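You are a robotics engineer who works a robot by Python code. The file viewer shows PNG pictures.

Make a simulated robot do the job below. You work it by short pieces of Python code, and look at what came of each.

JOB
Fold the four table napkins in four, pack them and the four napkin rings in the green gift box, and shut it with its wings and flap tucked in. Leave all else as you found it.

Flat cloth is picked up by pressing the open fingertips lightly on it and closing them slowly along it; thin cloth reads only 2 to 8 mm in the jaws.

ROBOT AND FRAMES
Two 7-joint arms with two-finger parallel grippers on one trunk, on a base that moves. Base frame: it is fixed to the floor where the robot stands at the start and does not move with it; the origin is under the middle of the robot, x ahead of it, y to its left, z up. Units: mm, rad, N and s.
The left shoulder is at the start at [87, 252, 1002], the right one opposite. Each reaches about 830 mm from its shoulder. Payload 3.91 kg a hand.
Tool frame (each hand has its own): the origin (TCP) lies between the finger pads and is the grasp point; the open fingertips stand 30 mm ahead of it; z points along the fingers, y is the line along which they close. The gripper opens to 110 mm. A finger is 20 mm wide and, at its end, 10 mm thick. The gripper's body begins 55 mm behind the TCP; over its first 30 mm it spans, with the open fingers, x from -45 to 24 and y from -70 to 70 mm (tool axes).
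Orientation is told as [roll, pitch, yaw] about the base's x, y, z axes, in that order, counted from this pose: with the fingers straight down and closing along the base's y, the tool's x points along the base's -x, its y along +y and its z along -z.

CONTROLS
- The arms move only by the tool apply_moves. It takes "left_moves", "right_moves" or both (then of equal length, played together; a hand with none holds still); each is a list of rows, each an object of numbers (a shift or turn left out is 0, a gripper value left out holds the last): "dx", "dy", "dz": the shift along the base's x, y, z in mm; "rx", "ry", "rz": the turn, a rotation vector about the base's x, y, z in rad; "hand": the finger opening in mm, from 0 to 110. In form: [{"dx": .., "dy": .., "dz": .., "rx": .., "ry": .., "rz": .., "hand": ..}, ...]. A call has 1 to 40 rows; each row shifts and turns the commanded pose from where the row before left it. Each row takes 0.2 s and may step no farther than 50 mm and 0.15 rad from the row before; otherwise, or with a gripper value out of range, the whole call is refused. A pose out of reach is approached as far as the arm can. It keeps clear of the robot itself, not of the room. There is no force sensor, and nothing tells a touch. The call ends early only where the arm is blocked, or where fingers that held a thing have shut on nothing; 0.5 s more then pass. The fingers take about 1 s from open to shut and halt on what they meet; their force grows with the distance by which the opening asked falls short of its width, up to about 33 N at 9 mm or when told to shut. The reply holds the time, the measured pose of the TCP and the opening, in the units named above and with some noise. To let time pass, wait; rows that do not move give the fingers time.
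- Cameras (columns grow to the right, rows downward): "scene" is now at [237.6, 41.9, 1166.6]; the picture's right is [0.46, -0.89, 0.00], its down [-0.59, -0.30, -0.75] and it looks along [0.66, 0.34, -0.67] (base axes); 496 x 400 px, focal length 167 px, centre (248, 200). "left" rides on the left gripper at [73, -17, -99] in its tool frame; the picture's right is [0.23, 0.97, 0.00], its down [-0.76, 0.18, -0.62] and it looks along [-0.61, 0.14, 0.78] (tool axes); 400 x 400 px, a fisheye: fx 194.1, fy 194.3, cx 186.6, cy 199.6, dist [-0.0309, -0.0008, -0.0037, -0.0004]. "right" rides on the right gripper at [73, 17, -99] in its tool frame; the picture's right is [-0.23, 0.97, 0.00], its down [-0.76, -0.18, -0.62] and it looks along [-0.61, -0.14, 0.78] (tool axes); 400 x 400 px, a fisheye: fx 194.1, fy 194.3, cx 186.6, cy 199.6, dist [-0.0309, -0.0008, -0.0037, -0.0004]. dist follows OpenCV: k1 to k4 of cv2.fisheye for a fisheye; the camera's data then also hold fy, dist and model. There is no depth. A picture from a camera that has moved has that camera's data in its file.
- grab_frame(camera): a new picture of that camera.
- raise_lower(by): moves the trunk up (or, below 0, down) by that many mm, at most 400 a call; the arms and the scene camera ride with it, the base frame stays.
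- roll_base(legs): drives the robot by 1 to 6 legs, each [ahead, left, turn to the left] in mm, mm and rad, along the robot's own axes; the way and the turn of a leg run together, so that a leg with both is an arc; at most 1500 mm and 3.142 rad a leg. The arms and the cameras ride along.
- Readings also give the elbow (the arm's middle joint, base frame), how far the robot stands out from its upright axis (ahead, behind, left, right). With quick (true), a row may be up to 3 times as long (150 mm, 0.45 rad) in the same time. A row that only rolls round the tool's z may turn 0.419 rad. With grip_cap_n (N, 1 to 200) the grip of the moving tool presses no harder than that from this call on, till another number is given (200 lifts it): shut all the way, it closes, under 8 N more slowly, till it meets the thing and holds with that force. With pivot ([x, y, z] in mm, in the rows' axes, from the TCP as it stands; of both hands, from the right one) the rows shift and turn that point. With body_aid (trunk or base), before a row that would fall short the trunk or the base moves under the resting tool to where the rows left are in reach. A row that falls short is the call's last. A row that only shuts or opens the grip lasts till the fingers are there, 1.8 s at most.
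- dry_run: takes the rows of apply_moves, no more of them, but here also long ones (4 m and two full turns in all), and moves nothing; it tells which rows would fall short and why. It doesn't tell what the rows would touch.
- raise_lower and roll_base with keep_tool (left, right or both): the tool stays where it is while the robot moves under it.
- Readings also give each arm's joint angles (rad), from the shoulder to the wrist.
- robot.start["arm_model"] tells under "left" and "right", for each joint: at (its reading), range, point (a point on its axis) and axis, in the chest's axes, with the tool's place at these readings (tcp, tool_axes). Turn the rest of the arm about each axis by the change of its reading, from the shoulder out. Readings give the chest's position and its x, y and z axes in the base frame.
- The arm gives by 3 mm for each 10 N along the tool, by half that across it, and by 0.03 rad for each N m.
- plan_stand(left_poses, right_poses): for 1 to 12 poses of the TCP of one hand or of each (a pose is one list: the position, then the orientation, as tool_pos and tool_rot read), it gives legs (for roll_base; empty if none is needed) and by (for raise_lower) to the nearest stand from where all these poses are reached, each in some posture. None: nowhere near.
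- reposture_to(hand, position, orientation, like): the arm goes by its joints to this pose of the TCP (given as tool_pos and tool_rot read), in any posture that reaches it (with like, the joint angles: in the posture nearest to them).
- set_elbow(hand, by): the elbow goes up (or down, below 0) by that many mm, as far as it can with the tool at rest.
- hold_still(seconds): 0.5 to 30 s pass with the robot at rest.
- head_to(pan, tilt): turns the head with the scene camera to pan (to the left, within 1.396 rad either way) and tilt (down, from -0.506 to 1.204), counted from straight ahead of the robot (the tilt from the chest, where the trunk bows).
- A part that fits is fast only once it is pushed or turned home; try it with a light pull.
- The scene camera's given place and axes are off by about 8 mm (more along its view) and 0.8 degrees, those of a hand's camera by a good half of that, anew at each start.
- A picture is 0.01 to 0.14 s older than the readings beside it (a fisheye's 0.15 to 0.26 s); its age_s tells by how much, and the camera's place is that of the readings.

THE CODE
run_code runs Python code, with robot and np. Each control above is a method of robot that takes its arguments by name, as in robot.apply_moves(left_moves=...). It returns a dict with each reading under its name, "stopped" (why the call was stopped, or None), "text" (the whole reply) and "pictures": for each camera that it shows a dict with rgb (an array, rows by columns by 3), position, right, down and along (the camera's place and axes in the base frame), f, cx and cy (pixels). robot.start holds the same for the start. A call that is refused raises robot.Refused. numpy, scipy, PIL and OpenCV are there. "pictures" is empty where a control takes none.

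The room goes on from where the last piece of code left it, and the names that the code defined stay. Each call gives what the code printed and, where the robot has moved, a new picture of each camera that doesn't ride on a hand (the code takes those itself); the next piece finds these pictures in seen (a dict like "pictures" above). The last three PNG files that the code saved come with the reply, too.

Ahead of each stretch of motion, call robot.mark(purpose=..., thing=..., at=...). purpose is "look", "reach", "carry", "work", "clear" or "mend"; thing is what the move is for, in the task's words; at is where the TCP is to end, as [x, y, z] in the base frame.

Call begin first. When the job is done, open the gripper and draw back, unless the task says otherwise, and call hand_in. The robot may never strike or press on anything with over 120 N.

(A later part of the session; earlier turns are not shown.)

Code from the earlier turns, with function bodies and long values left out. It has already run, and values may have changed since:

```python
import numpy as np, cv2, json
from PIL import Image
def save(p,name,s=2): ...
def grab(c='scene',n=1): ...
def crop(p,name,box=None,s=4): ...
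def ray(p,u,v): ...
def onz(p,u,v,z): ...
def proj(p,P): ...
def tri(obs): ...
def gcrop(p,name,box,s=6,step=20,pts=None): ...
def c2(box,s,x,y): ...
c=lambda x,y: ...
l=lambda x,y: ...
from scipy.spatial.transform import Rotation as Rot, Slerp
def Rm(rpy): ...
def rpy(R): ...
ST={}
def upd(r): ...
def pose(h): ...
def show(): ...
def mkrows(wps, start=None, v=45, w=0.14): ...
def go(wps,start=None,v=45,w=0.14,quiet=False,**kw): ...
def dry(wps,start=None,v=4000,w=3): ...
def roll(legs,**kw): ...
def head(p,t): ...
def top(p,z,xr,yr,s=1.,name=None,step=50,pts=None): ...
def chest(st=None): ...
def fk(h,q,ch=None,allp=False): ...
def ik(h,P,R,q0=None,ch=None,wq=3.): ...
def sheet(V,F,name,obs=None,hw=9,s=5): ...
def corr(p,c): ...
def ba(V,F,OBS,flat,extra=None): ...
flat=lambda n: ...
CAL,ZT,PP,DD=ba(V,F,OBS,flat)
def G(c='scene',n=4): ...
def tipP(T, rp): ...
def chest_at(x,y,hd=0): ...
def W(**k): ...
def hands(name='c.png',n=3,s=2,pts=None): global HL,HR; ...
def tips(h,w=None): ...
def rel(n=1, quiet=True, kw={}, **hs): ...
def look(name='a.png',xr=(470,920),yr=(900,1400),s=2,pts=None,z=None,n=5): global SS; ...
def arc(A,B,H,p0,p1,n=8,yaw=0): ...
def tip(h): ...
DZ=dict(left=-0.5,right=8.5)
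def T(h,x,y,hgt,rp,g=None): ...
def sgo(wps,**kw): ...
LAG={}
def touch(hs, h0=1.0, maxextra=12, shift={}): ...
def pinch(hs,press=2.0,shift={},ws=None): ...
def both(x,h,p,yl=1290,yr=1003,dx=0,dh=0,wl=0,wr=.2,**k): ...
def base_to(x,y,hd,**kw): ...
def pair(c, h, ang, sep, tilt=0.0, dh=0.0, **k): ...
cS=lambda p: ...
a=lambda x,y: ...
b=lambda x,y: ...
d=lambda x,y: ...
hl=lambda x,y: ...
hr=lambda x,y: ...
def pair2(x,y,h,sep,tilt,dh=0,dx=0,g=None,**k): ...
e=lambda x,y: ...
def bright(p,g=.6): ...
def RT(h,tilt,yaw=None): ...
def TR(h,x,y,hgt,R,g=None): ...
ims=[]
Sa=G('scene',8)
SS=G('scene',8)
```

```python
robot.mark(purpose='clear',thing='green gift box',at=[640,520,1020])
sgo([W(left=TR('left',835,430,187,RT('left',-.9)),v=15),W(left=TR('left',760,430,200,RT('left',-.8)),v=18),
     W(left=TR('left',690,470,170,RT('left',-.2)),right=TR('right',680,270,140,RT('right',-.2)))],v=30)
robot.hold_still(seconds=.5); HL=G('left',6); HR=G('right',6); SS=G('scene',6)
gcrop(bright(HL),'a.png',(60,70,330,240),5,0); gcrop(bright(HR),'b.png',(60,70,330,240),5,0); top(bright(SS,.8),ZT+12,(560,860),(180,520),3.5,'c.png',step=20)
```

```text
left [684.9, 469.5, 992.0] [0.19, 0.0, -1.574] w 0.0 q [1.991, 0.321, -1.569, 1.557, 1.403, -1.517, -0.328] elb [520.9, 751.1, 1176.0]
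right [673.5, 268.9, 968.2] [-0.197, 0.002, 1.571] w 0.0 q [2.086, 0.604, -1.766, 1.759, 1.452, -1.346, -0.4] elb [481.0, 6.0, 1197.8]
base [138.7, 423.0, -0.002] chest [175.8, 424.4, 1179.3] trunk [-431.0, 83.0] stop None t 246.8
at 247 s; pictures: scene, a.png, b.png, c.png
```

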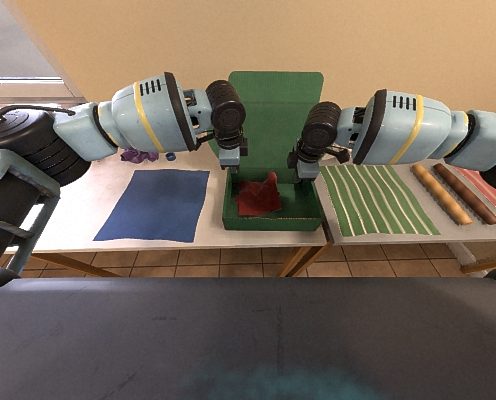

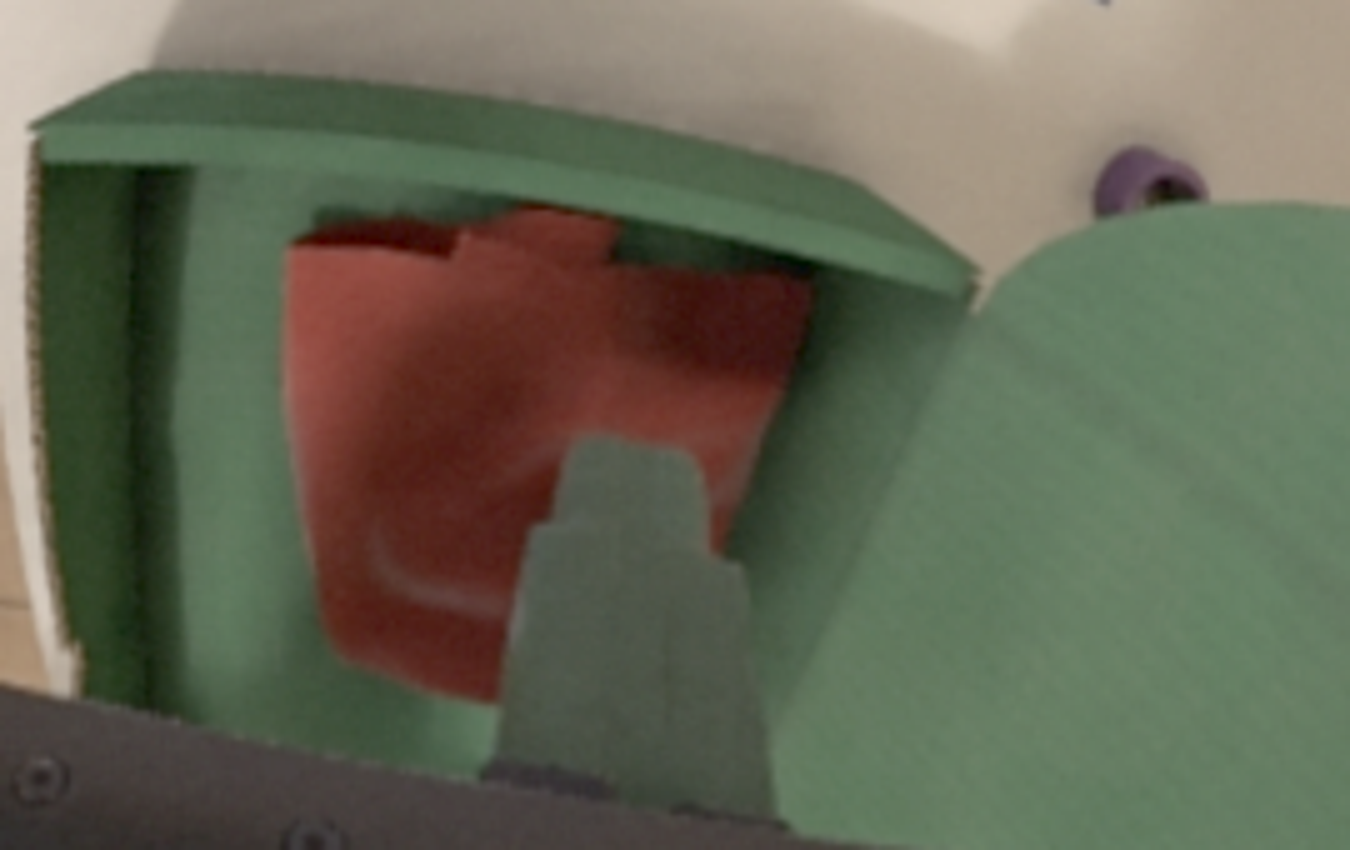

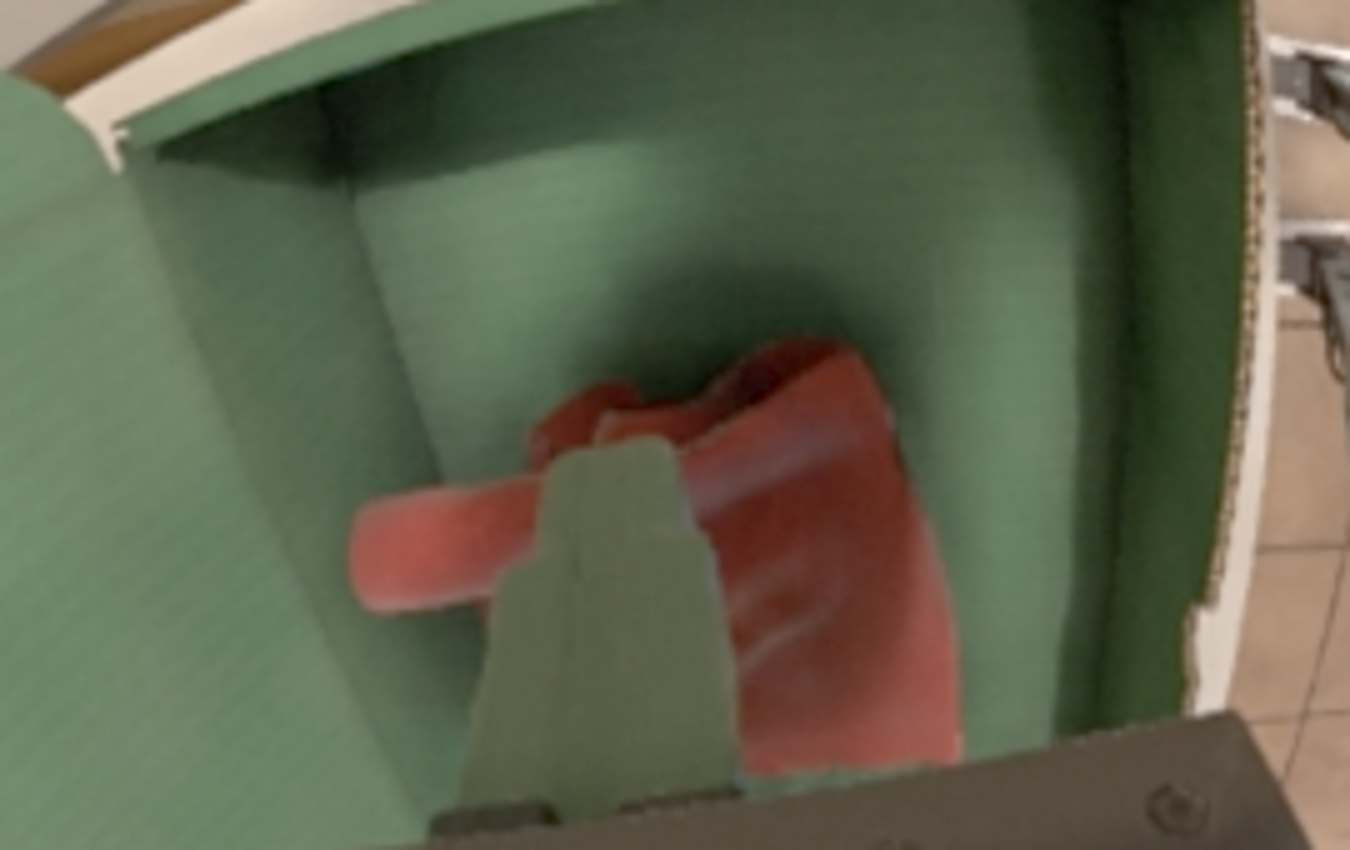

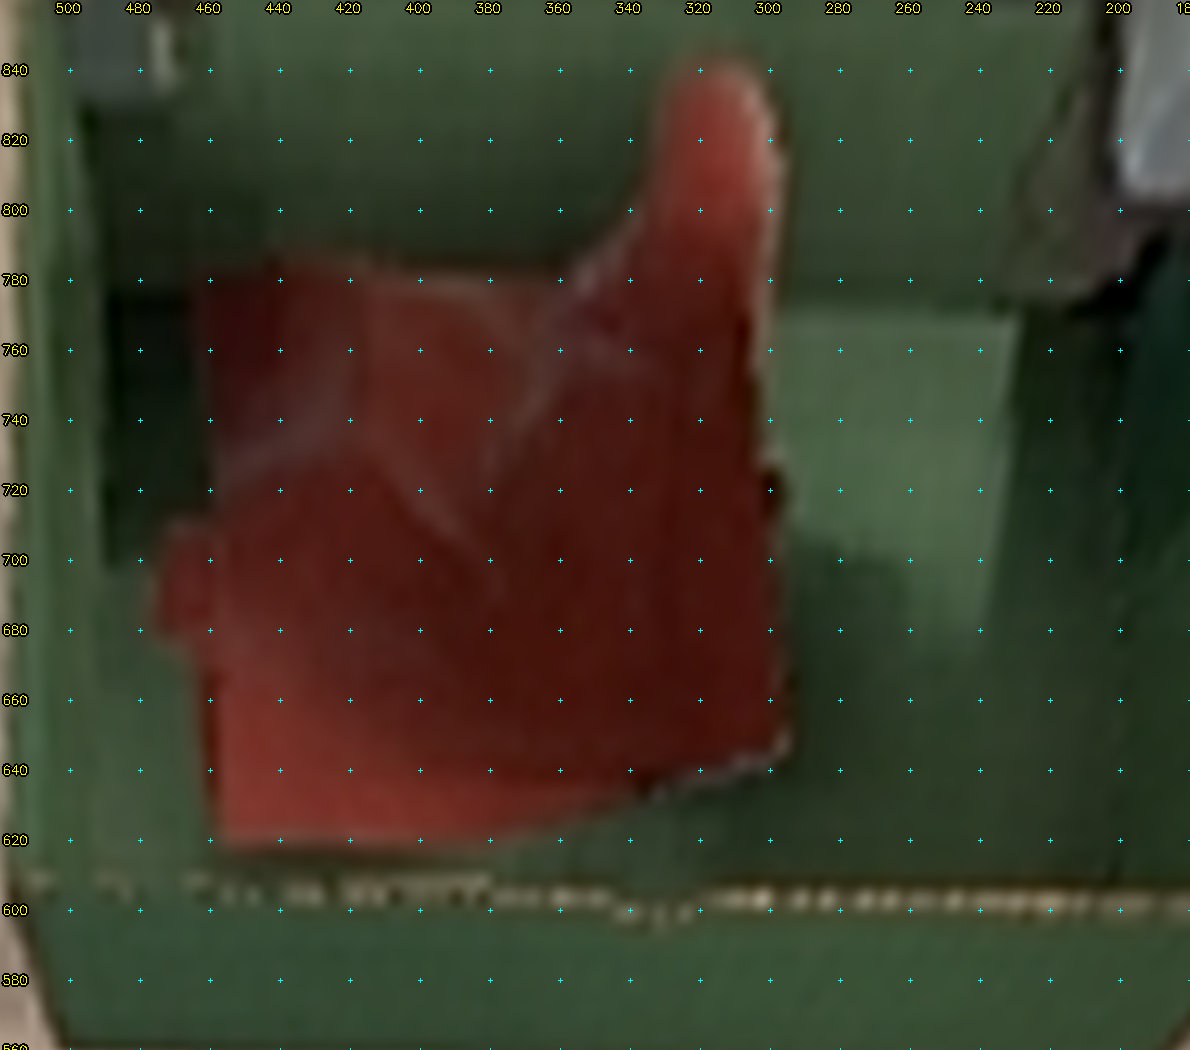

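```python
robot.mark(purpose='mend',thing='red napkin',at=[636,385,835])
RL=RT('left',0)
sgo([W(left=TR('left',636,388,110,RL,84),right=TR('right',600,150,190,RT('right',-.2,.6),40))],v=35,quiet=True)
sgo([W(left=TR('left',636,388,25,RL))],v=25,quiet=True); hands('a.png')
touch(['left'],6.0)
pinch(['left'],press=1.5,shift=dict(left=(15,0)))
sgo([W(left=TR('left',660,388,120,RL)),W(left=TR('left',640,400,270,RL))],v=30)
robot.hold_still(seconds=.7); hands('b.png'); SS=G('scene',6); gcrop(bright(SS,.8),'c.png',(200,110,330,240),8,0)
```

```text
lag {'left': np.float64(2.4)} tip h {'left': np.float64(5.9)} extra 0
w {'left': 2.7} None
left [640.6, 400.4, 1093.5] [-0.003, -0.001, -1.569] w 2.7 q [2.112, 0.106, -1.415, 1.361, 1.674, -1.763, -0.288] elb [526.0, 679.9, 1222.0]
right [594.0, 149.1, 1023.1] [-0.114, -0.159, 0.607] w 39.9 q [2.199, 1.049, -1.716, 2.115, 1.52, -1.463, 0.464] elb [379.1, -102.0, 1209.9]
base [138.7, 423.0, -0.002] chest [175.8, 424.4, 1179.7] trunk [-431.0, 83.0] stop None t 264.5
at 266 s; pictures: scene, a.png, b.png, c.png
```

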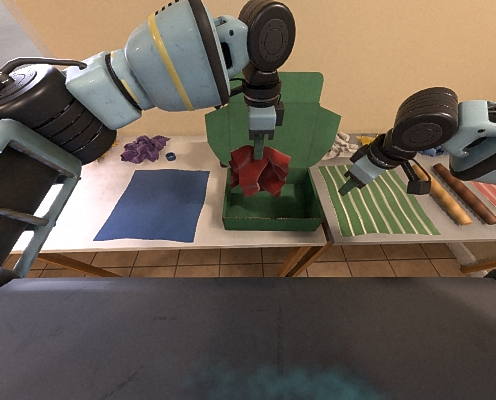

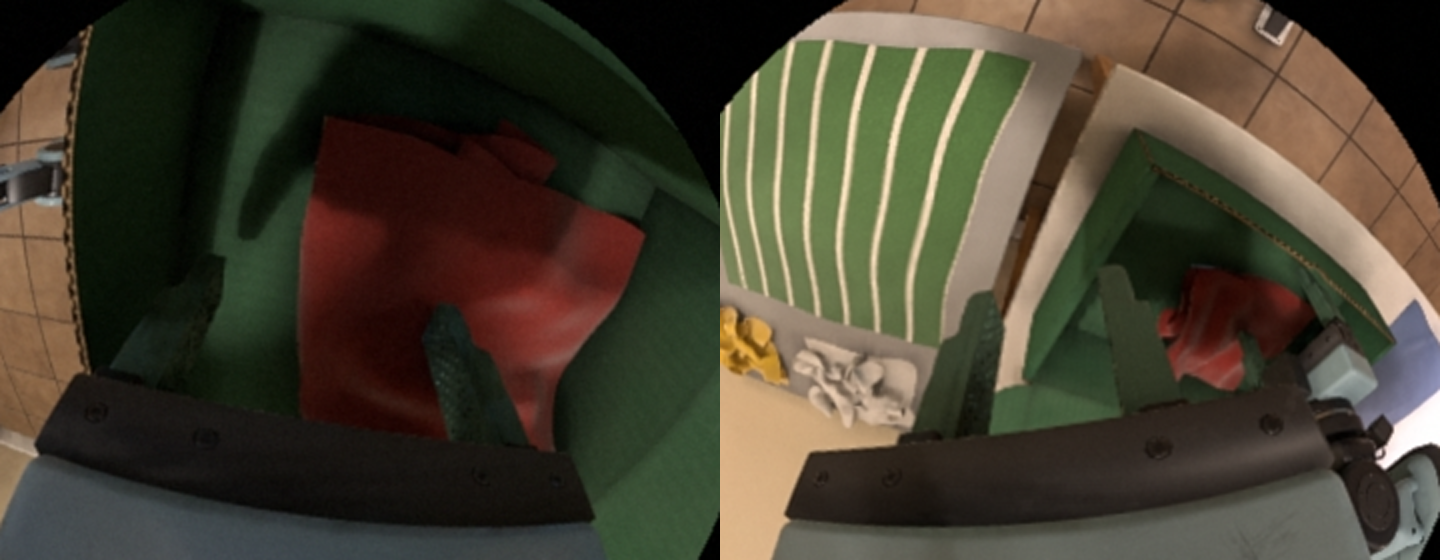

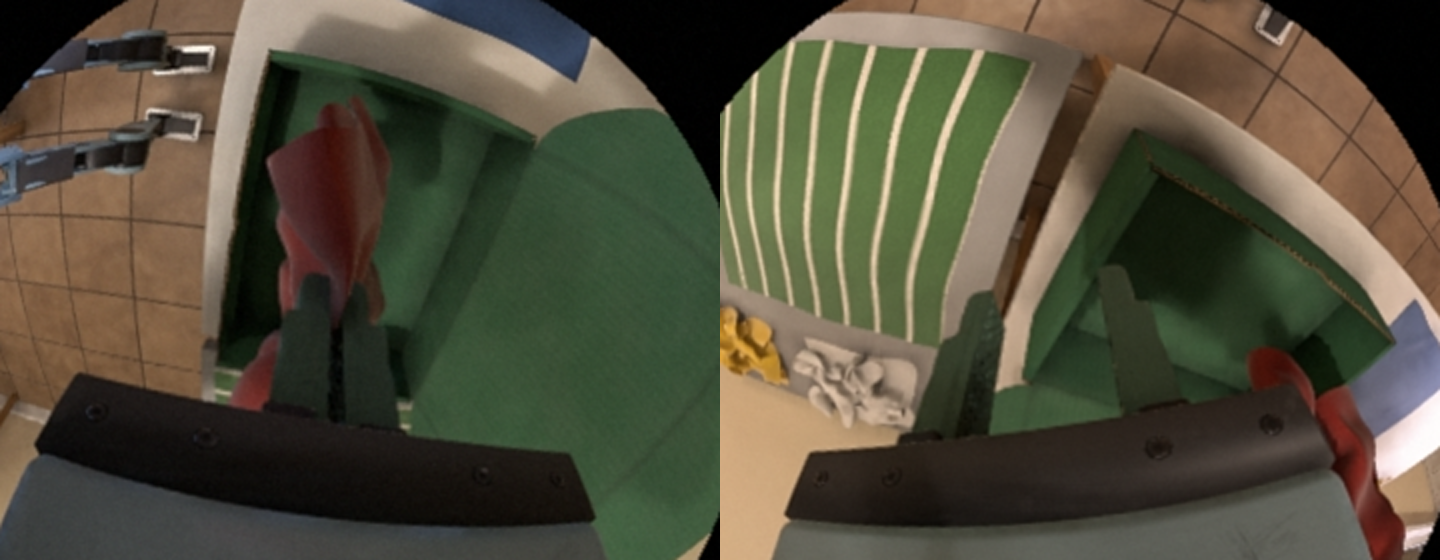

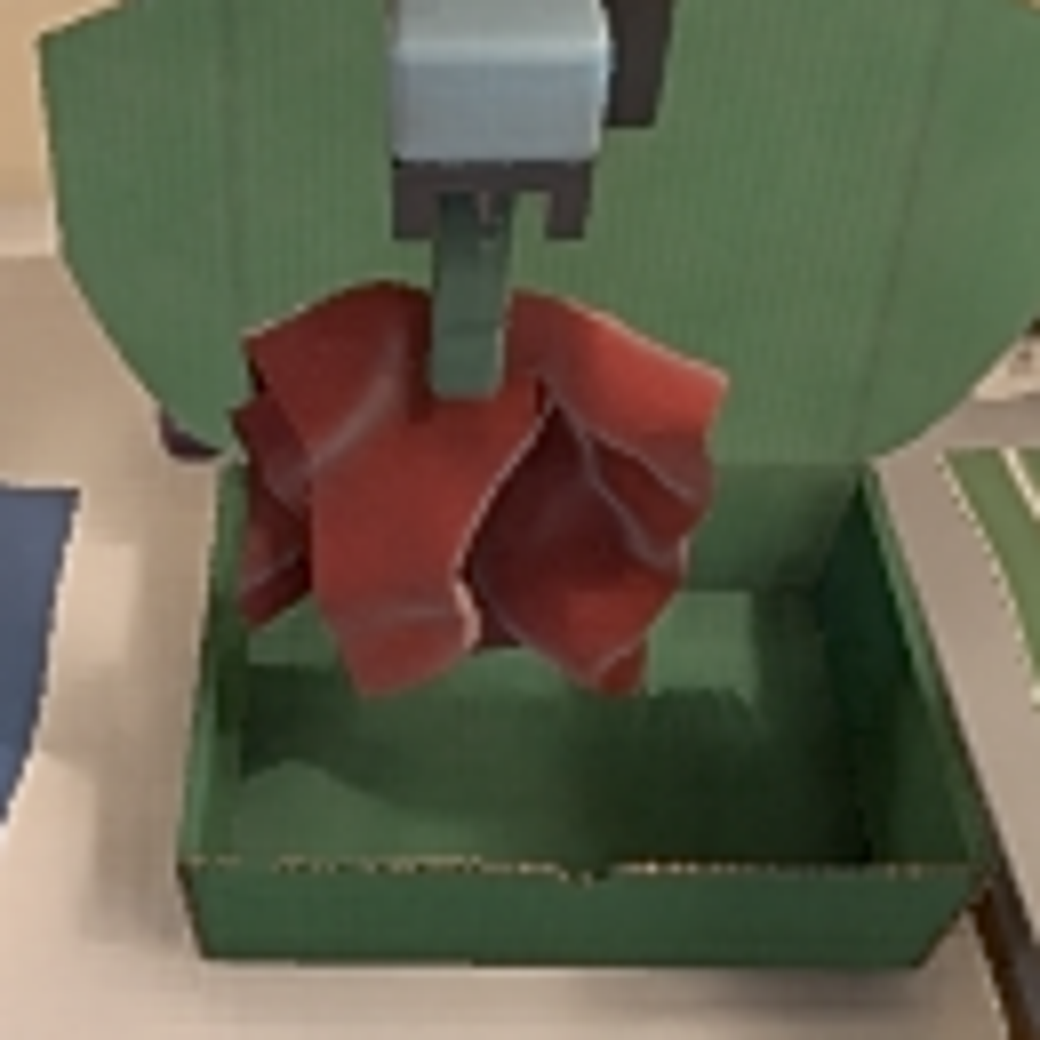

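```python
robot.mark(purpose='mend',thing='red napkin',at=[620,1160,850])
base_to(155,1130,0)
sgo([W(left=TR('left',760,1150,190,RT('left',-.5)),right=TR('right',600,900,150,RT('right',-.2,.6))),W(left=TR('left',730,1150,125,RT('left',-.6)),v=25),
     W(left=TR('left',650,1150,65,RT('left',-.65)),v=25),W(left=TR('left',600,1150,28,RT('left',-.6)),v=25)],v=40,quiet=True)
rel(3,left=(0,0,0,0,0,0,30))
sgo([W(left=TR('left',555,1150,90,RT('left',-.6))),W(left=T('left',650,1290,110,[0,-.1,-.9],50))],v=35)
robot.hold_still(seconds=.5); hands('b.png'); look('a.png',xr=(520,860),yr=(1000,1350),s=3)
```

```text
left [659.7, 1090.5, 1093.3] [-0.002, -0.003, -1.569] w 2.7 q [2.112, 0.106, -1.417, 1.361, 1.672, -1.761, -0.288] elb [545.1, 1370.1, 1222.1]
right [612.9, 839.7, 1023.5] [-0.115, -0.159, 0.607] w 39.9 q [2.199, 1.049, -1.716, 2.115, 1.52, -1.463, 0.464] elb [397.9, 587.8, 1210.1]
base [159.5, 1115.5, -0.006] chest [194.8, 1115.0, 1179.6] trunk [-432.0, 82.0] stop None t 272.6
left [648.2, 1291.8, 934.7] [-0.002, -0.105, -0.897] w 49.8 q [1.78, 0.754, -1.47, 1.871, 1.407, -1.48, 0.22] elb [473.9, 1571.0, 1125.1]
right [594.3, 899.4, 983.0] [-0.114, -0.159, 0.607] w 39.9 q [2.108, 0.906, -1.737, 2.187, 1.414, -1.421, 0.691] elb [437.0, 616.9, 1198.1]
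base [159.5, 1115.3, -0.006] chest [194.6, 1114.0, 1180.1] trunk [-432.0, 82.0] stop None t 280.1
at 281 s; pictures: scene, b.png, a.png
```

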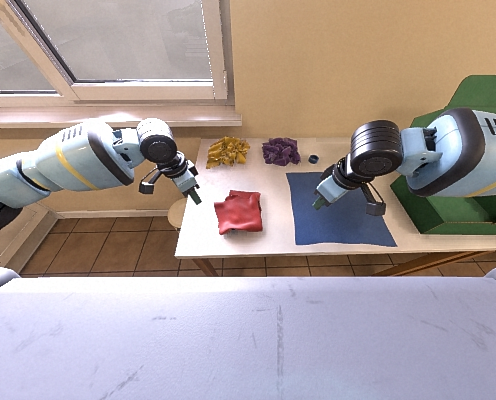

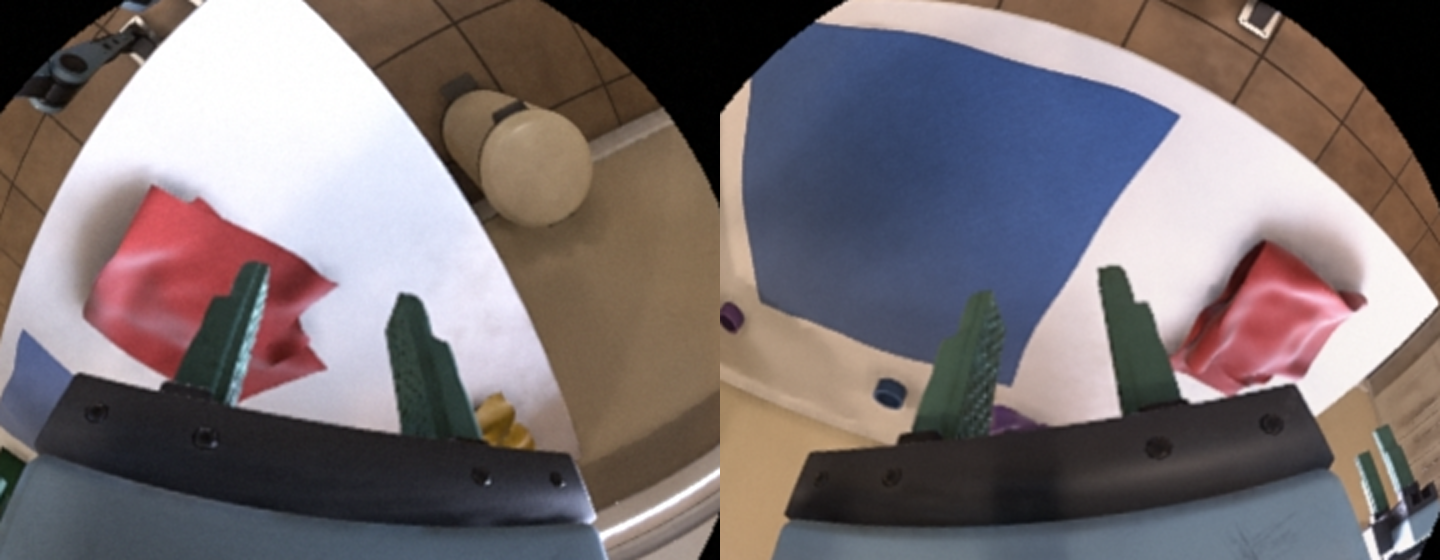

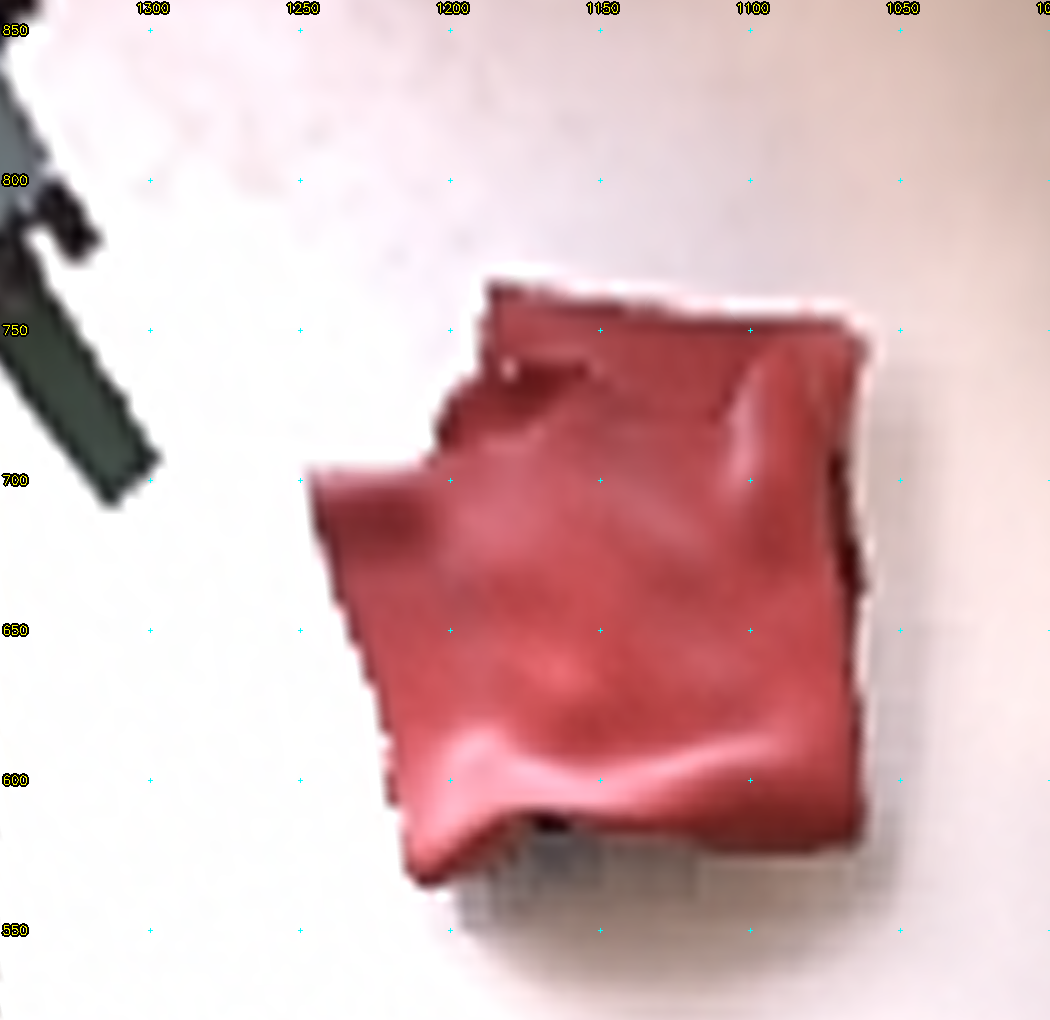

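```python
robot.mark(purpose='mend',thing='red napkin, two corners',at=[674,1233,828])
sgo([W(left=T('left',674,1234,40,[0,0,-1.34],52),right=T('right',700,1000,120,[0,0,1.7],52)),W(left=T('left',674,1234,20,[0,0,-1.34]),right=T('right',740,1040,100,[0,0,2.4]))],v=35,quiet=True)
touch(['left'],2.0); hands('a.png'); pinch(['left'],press=3,shift=dict(left=(-12,-3)))
sgo([W(left=T('left',630,1250,50,[0,0,-1.34]),right=T('right',765,1110,70,[0,0,3.05]))],v=25)
robot.hold_still(seconds=.5); hands('b.png'); top(HR,ZT+DZ['right']+3,(660,820),(1060,1260),5,'c.png',step=20)
```

```text
lag {'left': np.float64(1.6)} tip h {'left': np.float64(1.1)} extra 0
w {'left': 2.3} None
left [627.7, 1250.6, 871.8] [-0.001, 0.007, -1.338] w 1.9 q [1.721, 0.597, -1.574, 1.808, 1.332, -1.485, -0.112] elb [497.9, 1527.1, 1098.0]
right [764.5, 1110.4, 903.4] [0.002, -0.005, 3.06] w 52.1 q [1.885, -0.037, -1.688, 0.813, 1.587, -1.429, -2.213] elb [542.0, 901.9, 1137.8]
base [159.5, 1115.3, -0.006] chest [194.9, 1114.7, 1179.4] trunk [-432.0, 82.0] stop None t 288.2
at 289 s; pictures: scene, a.png, b.png, c.png
```

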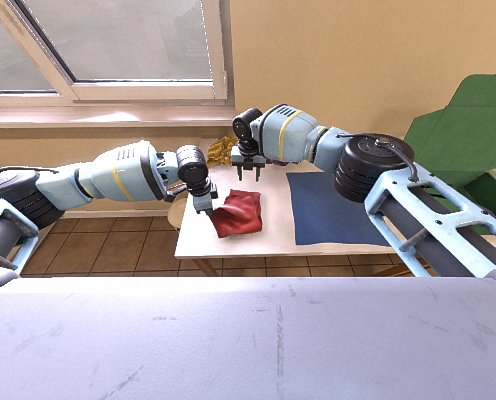

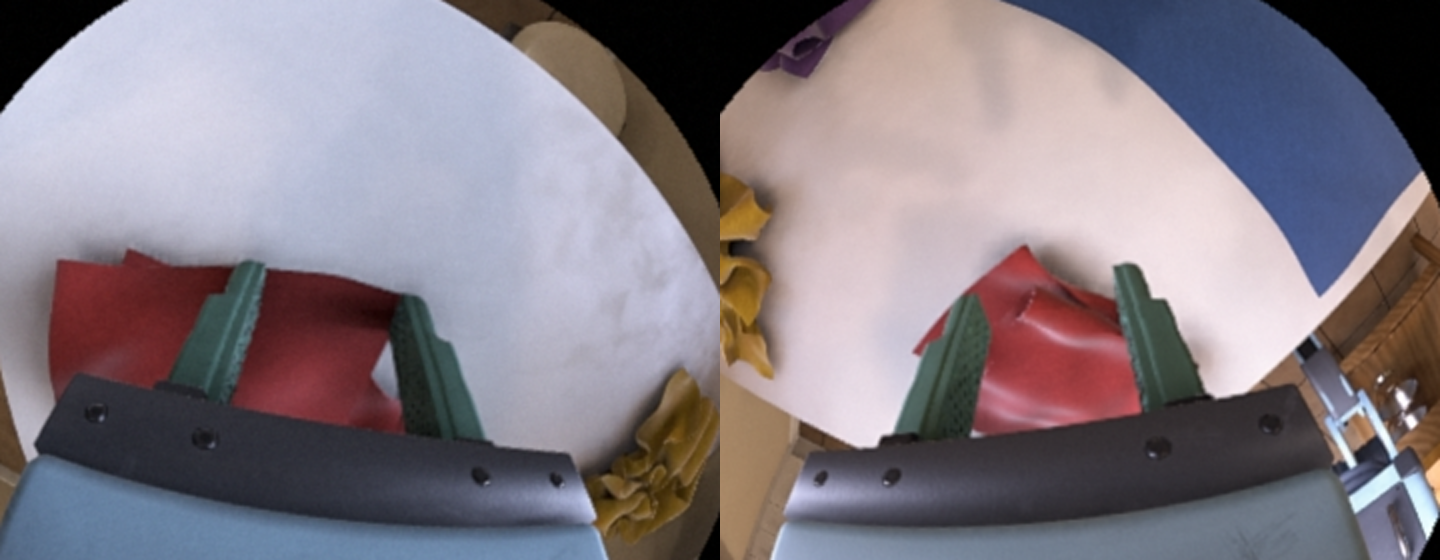

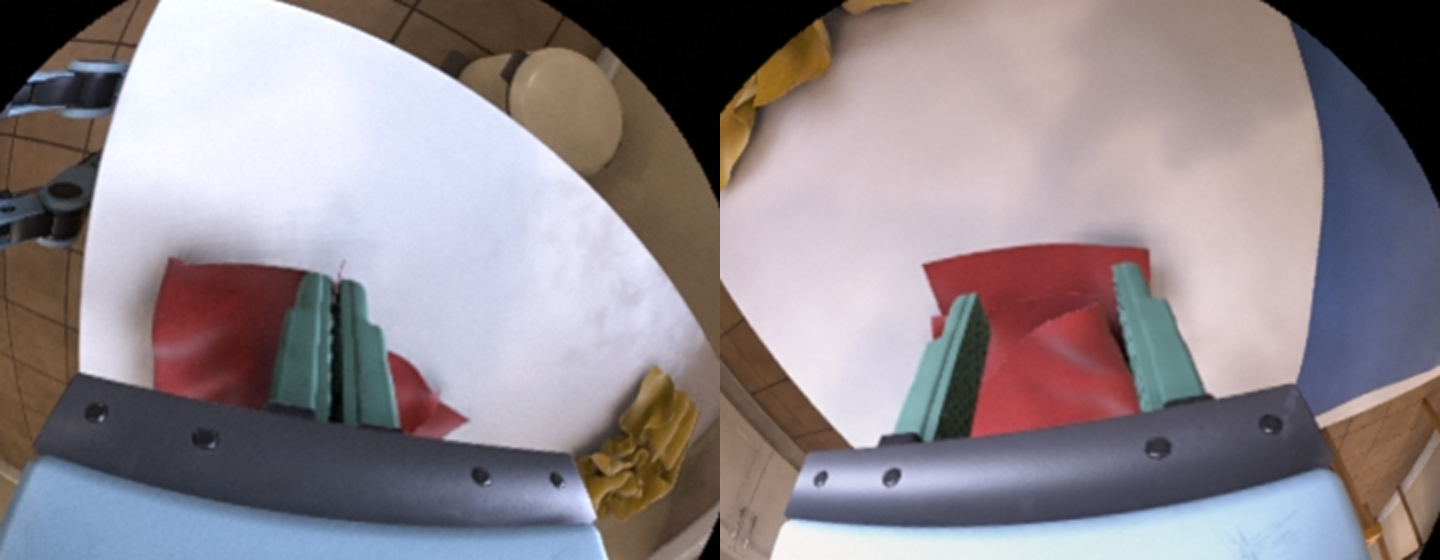

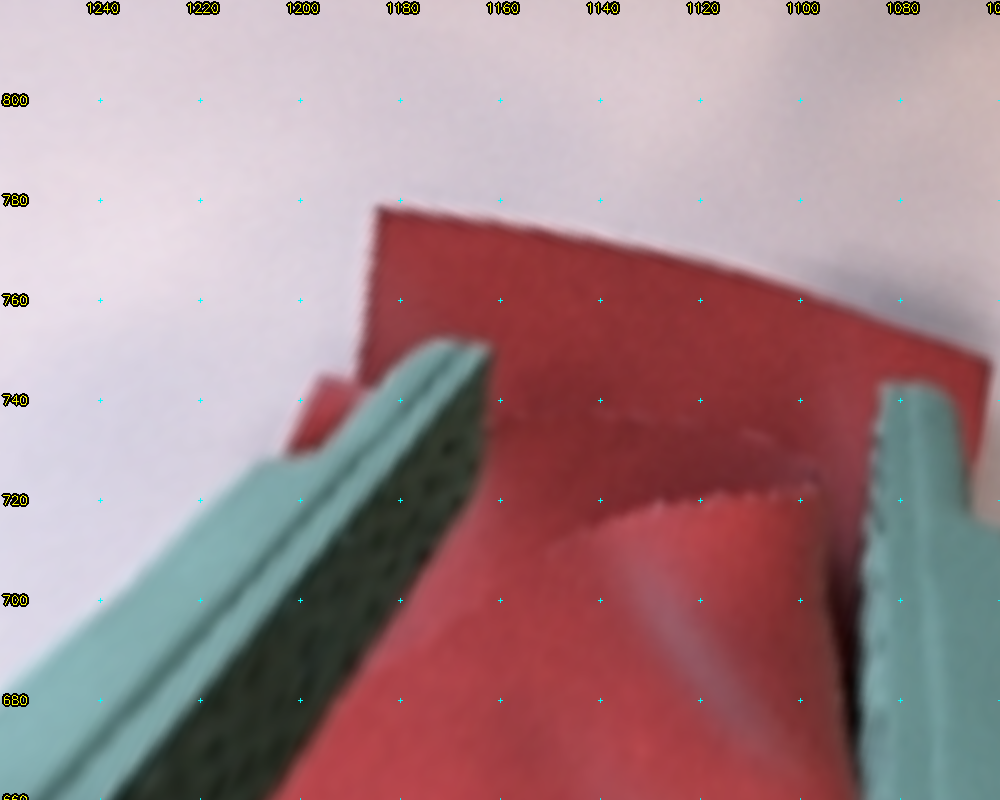

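```python
sgo([W(left=T('left',610,1262,55,[0,0,-1.34]),right=T('right',735,1160,45,[0,0,3.05]))],v=25,quiet=True)
robot.hold_still(seconds=.5); hands('b.png'); top(HR,ZT+DZ['right']+5,(660,820),(1080,1260),5,'c.png',step=20)
```

```text
at 290 s; pictures: scene, b.png, c.png
```

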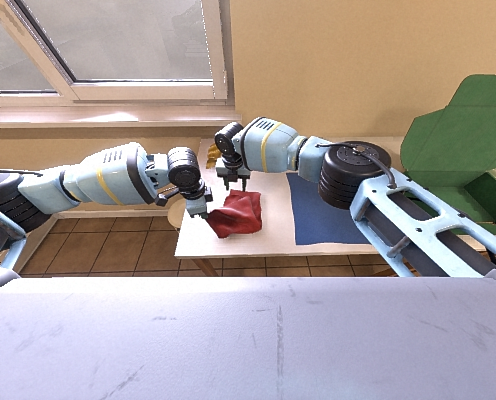

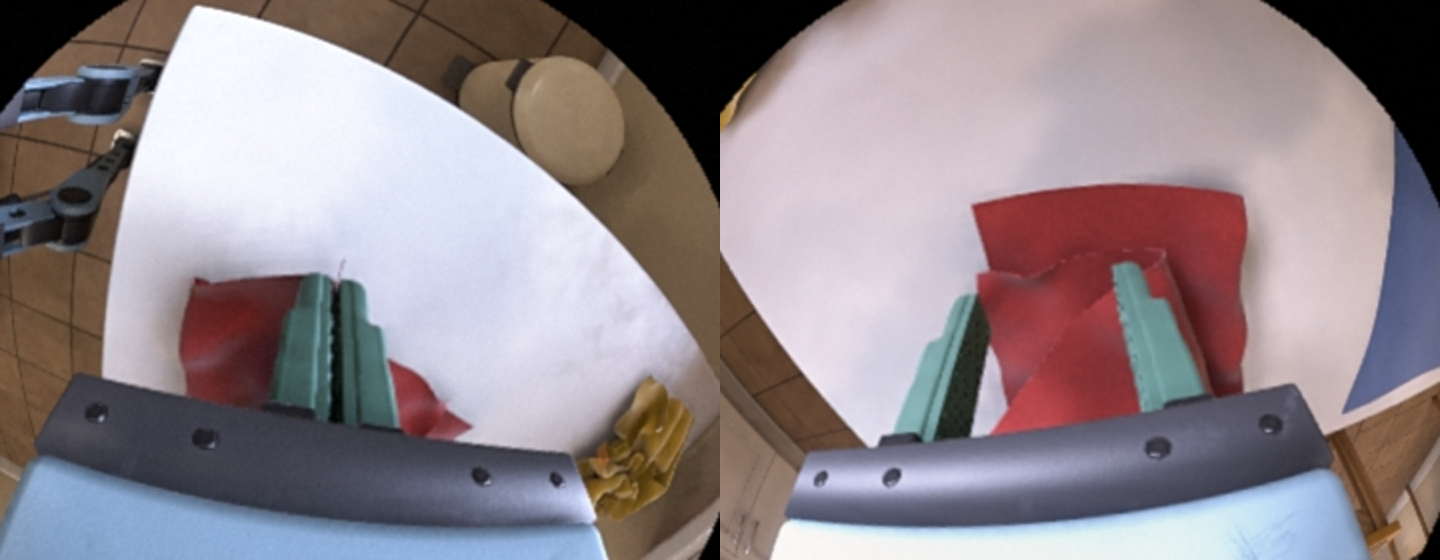

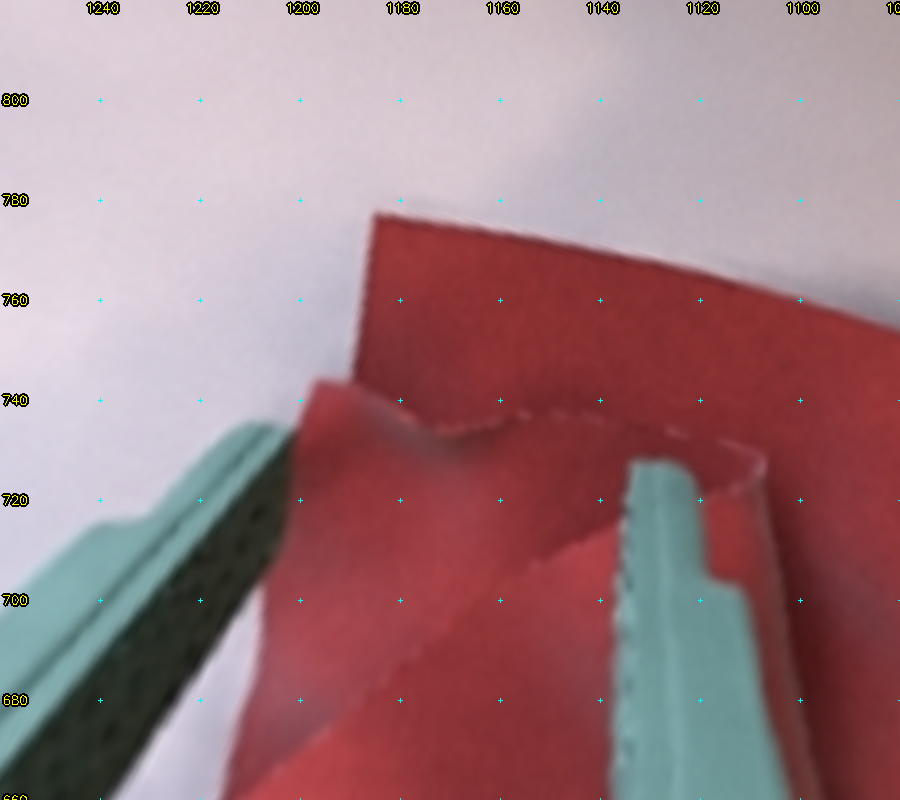

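```python
touch(['right'],3.0,shift=dict(right=(-2,5))); pinch(['right'],press=1.5,shift=dict(right=(0,-6)))
sgo([W(left=T('left',610,1262,110,[0,0,-1.34]),right=T('right',745,1140,80,[0,0,2.9]))],v=25)
robot.hold_still(seconds=.5); hands('b.png'); SS=G(); gcrop(SS,'a.png',(170,130,310,260),7,0)
```

```text
lag {'right': np.float64(1.2)} tip h {'right': np.float64(10.7)} extra 0
w {'right': 2.7} None
left [610.4, 1261.6, 935.0] [0.004, -0.005, -1.347] w 1.9 q [1.812, 0.67, -1.518, 1.943, 1.433, -1.566, -0.073] elb [491.9, 1547.9, 1129.1]
right [744.3, 1139.1, 912.5] [0.004, 0.002, 2.899] w 2.7 q [1.906, -0.066, -1.705, 0.88, 1.597, -1.429, -1.957] elb [541.0, 912.1, 1146.0]
base [159.5, 1115.3, -0.006] chest [194.6, 1114.2, 1180.2] trunk [-432.0, 82.0] stop None t 296.3
at 297 s; pictures: scene, b.png, a.png
```

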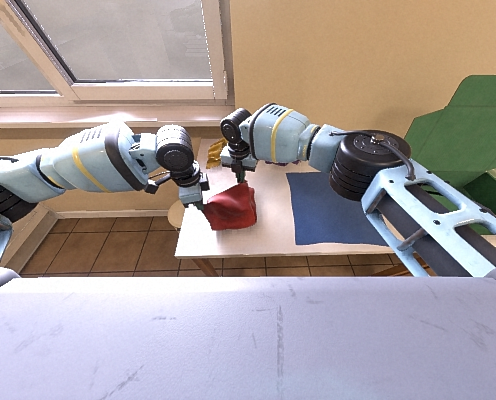

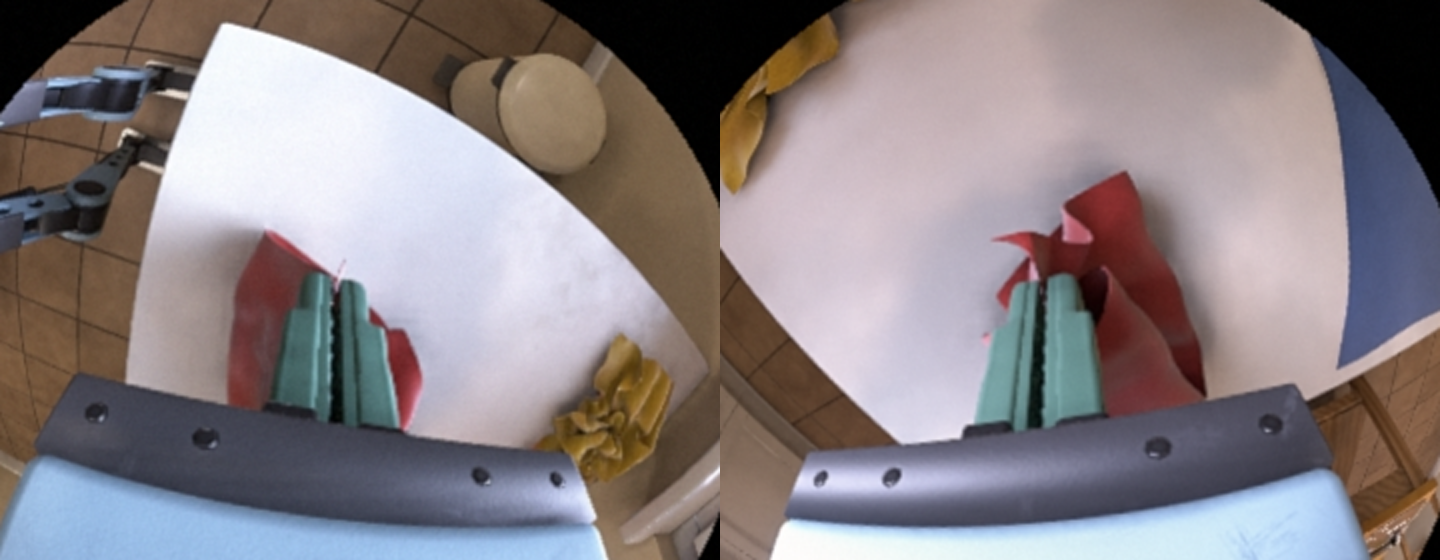

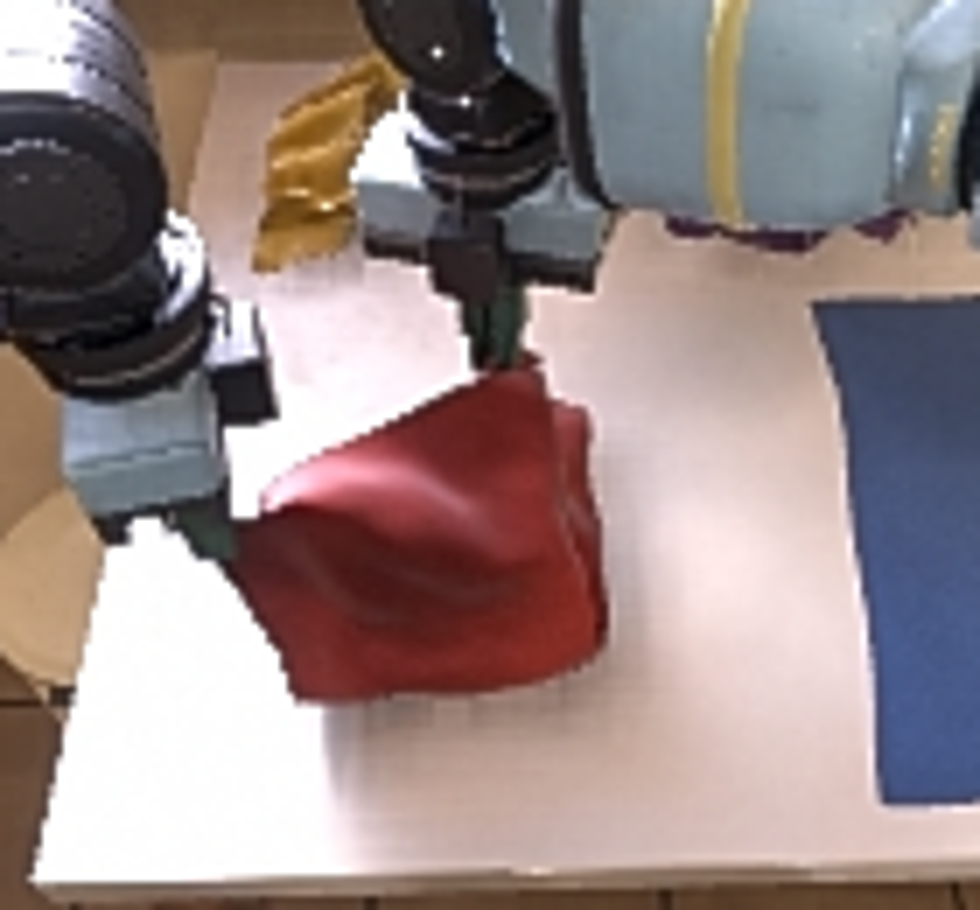

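```python
sgo([W(left=T('left',650,1275,220,[0,-.1,-1.2]),right=T('right',760,1100,220,[0,-.1,2.2])),
     W(left=T('left',640,1280,340,[0,-.2,-1.0]),right=T('right',690,1030,340,[0,-.2,1.2]))],v=40)
robot.hold_still(seconds=.8); hands('b.png'); SS=G(); gcrop(SS,'a.png',(140,70,340,270),5,0)
```

```text
left [636.7, 1285.0, 1162.5] [0.002, -0.197, -0.998] w 2.3 q [2.143, 0.724, -1.25, 1.815, 1.78, -1.759, 0.157] elb [478.0, 1564.0, 1226.9]
right [687.7, 1024.8, 1172.7] [-0.004, -0.201, 1.196] w 2.7 q [2.334, 0.447, -1.534, 1.473, 1.904, -1.59, -0.131] elb [503.9, 744.0, 1284.1]
base [159.4, 1115.3, -0.006] chest [194.3, 1114.1, 1180.3] trunk [-432.0, 82.0] stop None t 300.1
at 301 s; pictures: scene, b.png, a.png
```

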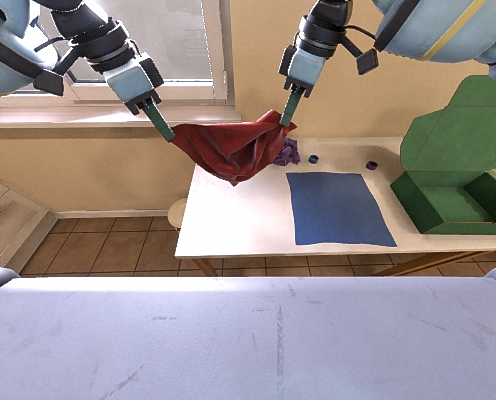

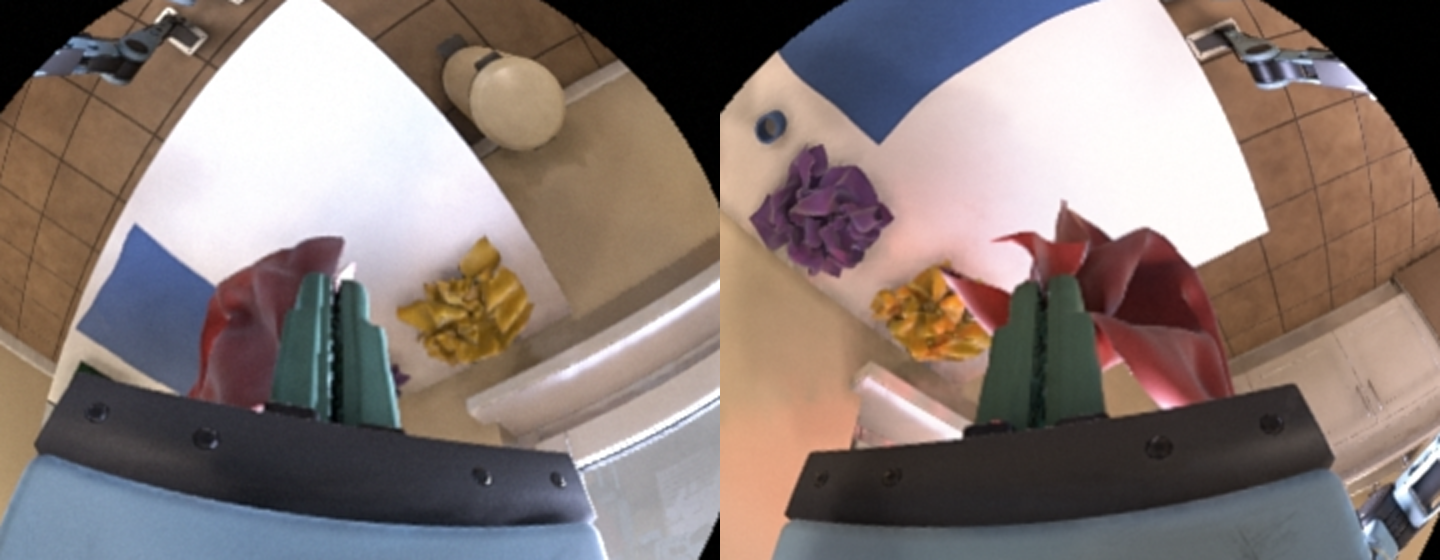

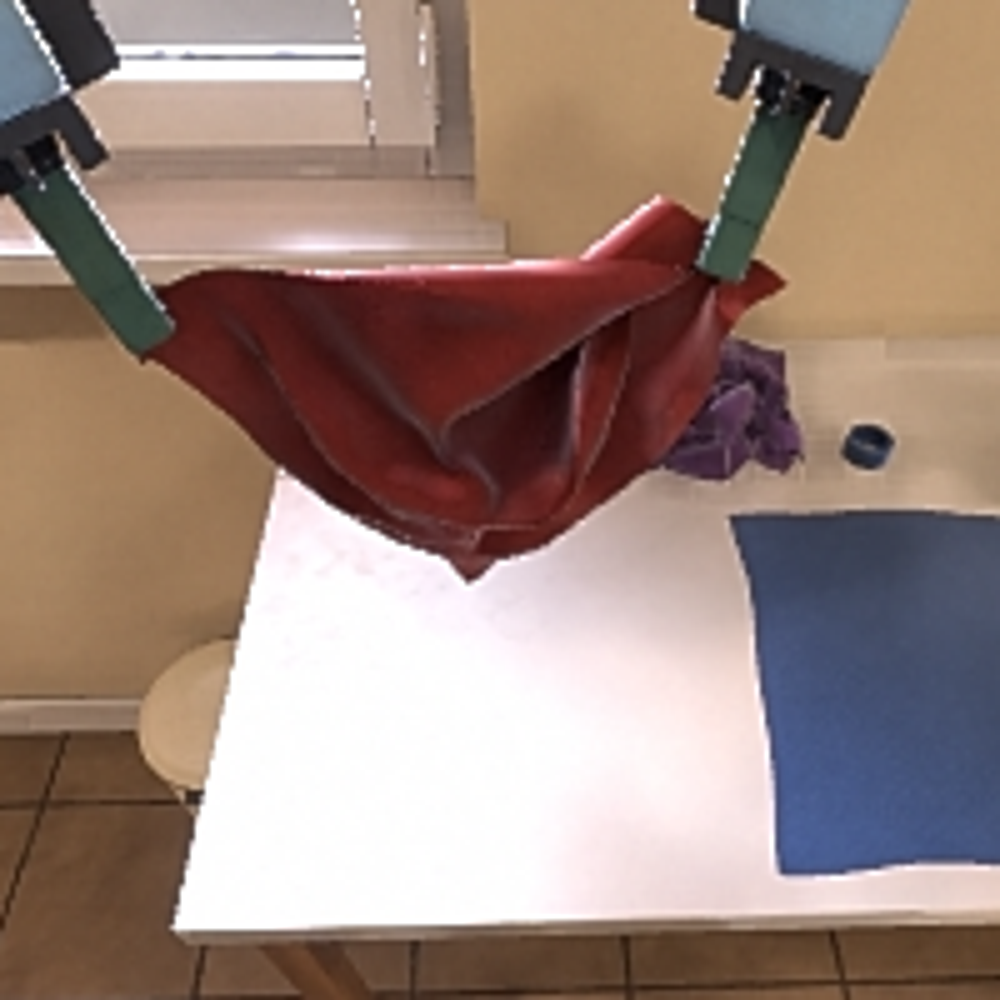

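```python
show()
p=G('scene',4)
gcrop(p,'s0.png',(100,40,400,300),3)
```

```text
left [636.7, 1285.0, 1162.5] [0.002, -0.197, -0.998] w 2.3 q [2.143, 0.724, -1.25, 1.815, 1.78, -1.759, 0.157] elb [478.0, 1564.0, 1226.9]
right [687.7, 1024.8, 1172.7] [-0.004, -0.201, 1.196] w 2.7 q [2.334, 0.447, -1.534, 1.473, 1.904, -1.59, -0.131] elb [503.9, 744.0, 1284.1]
base [159.4, 1115.3, -0.006] chest [194.3, 1114.1, 1180.3] trunk [-432.0, 82.0] stop None t 300.1
at 301 s; pictures: s0.png
```

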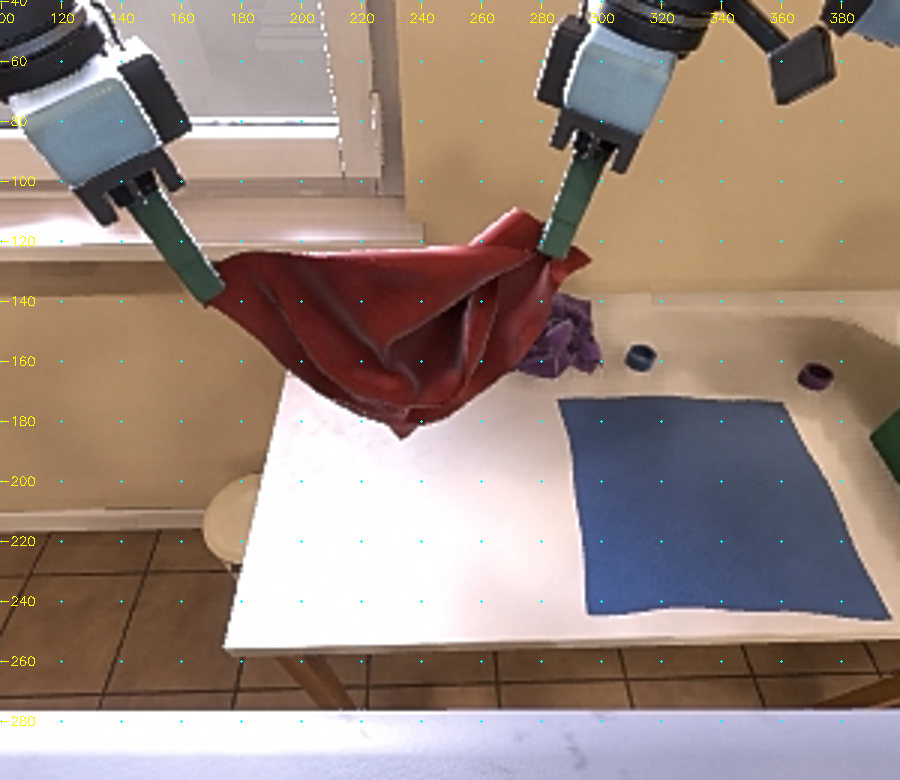

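```python
hands('c.png')
print(tip('left'),tip('right'))
gcrop(dict(p,rgb=np.clip(255*(p['rgb']/255.)**0.6,0,255).astype(np.uint8)),'s0.png',(160,100,310,200),7)
```

```text
[ 639.93286516 1280.09789484 1133.0803136 ] [ 690.00429845 1030.32972807 1143.30421261]
at 301 s; pictures: c.png, s0.png
```

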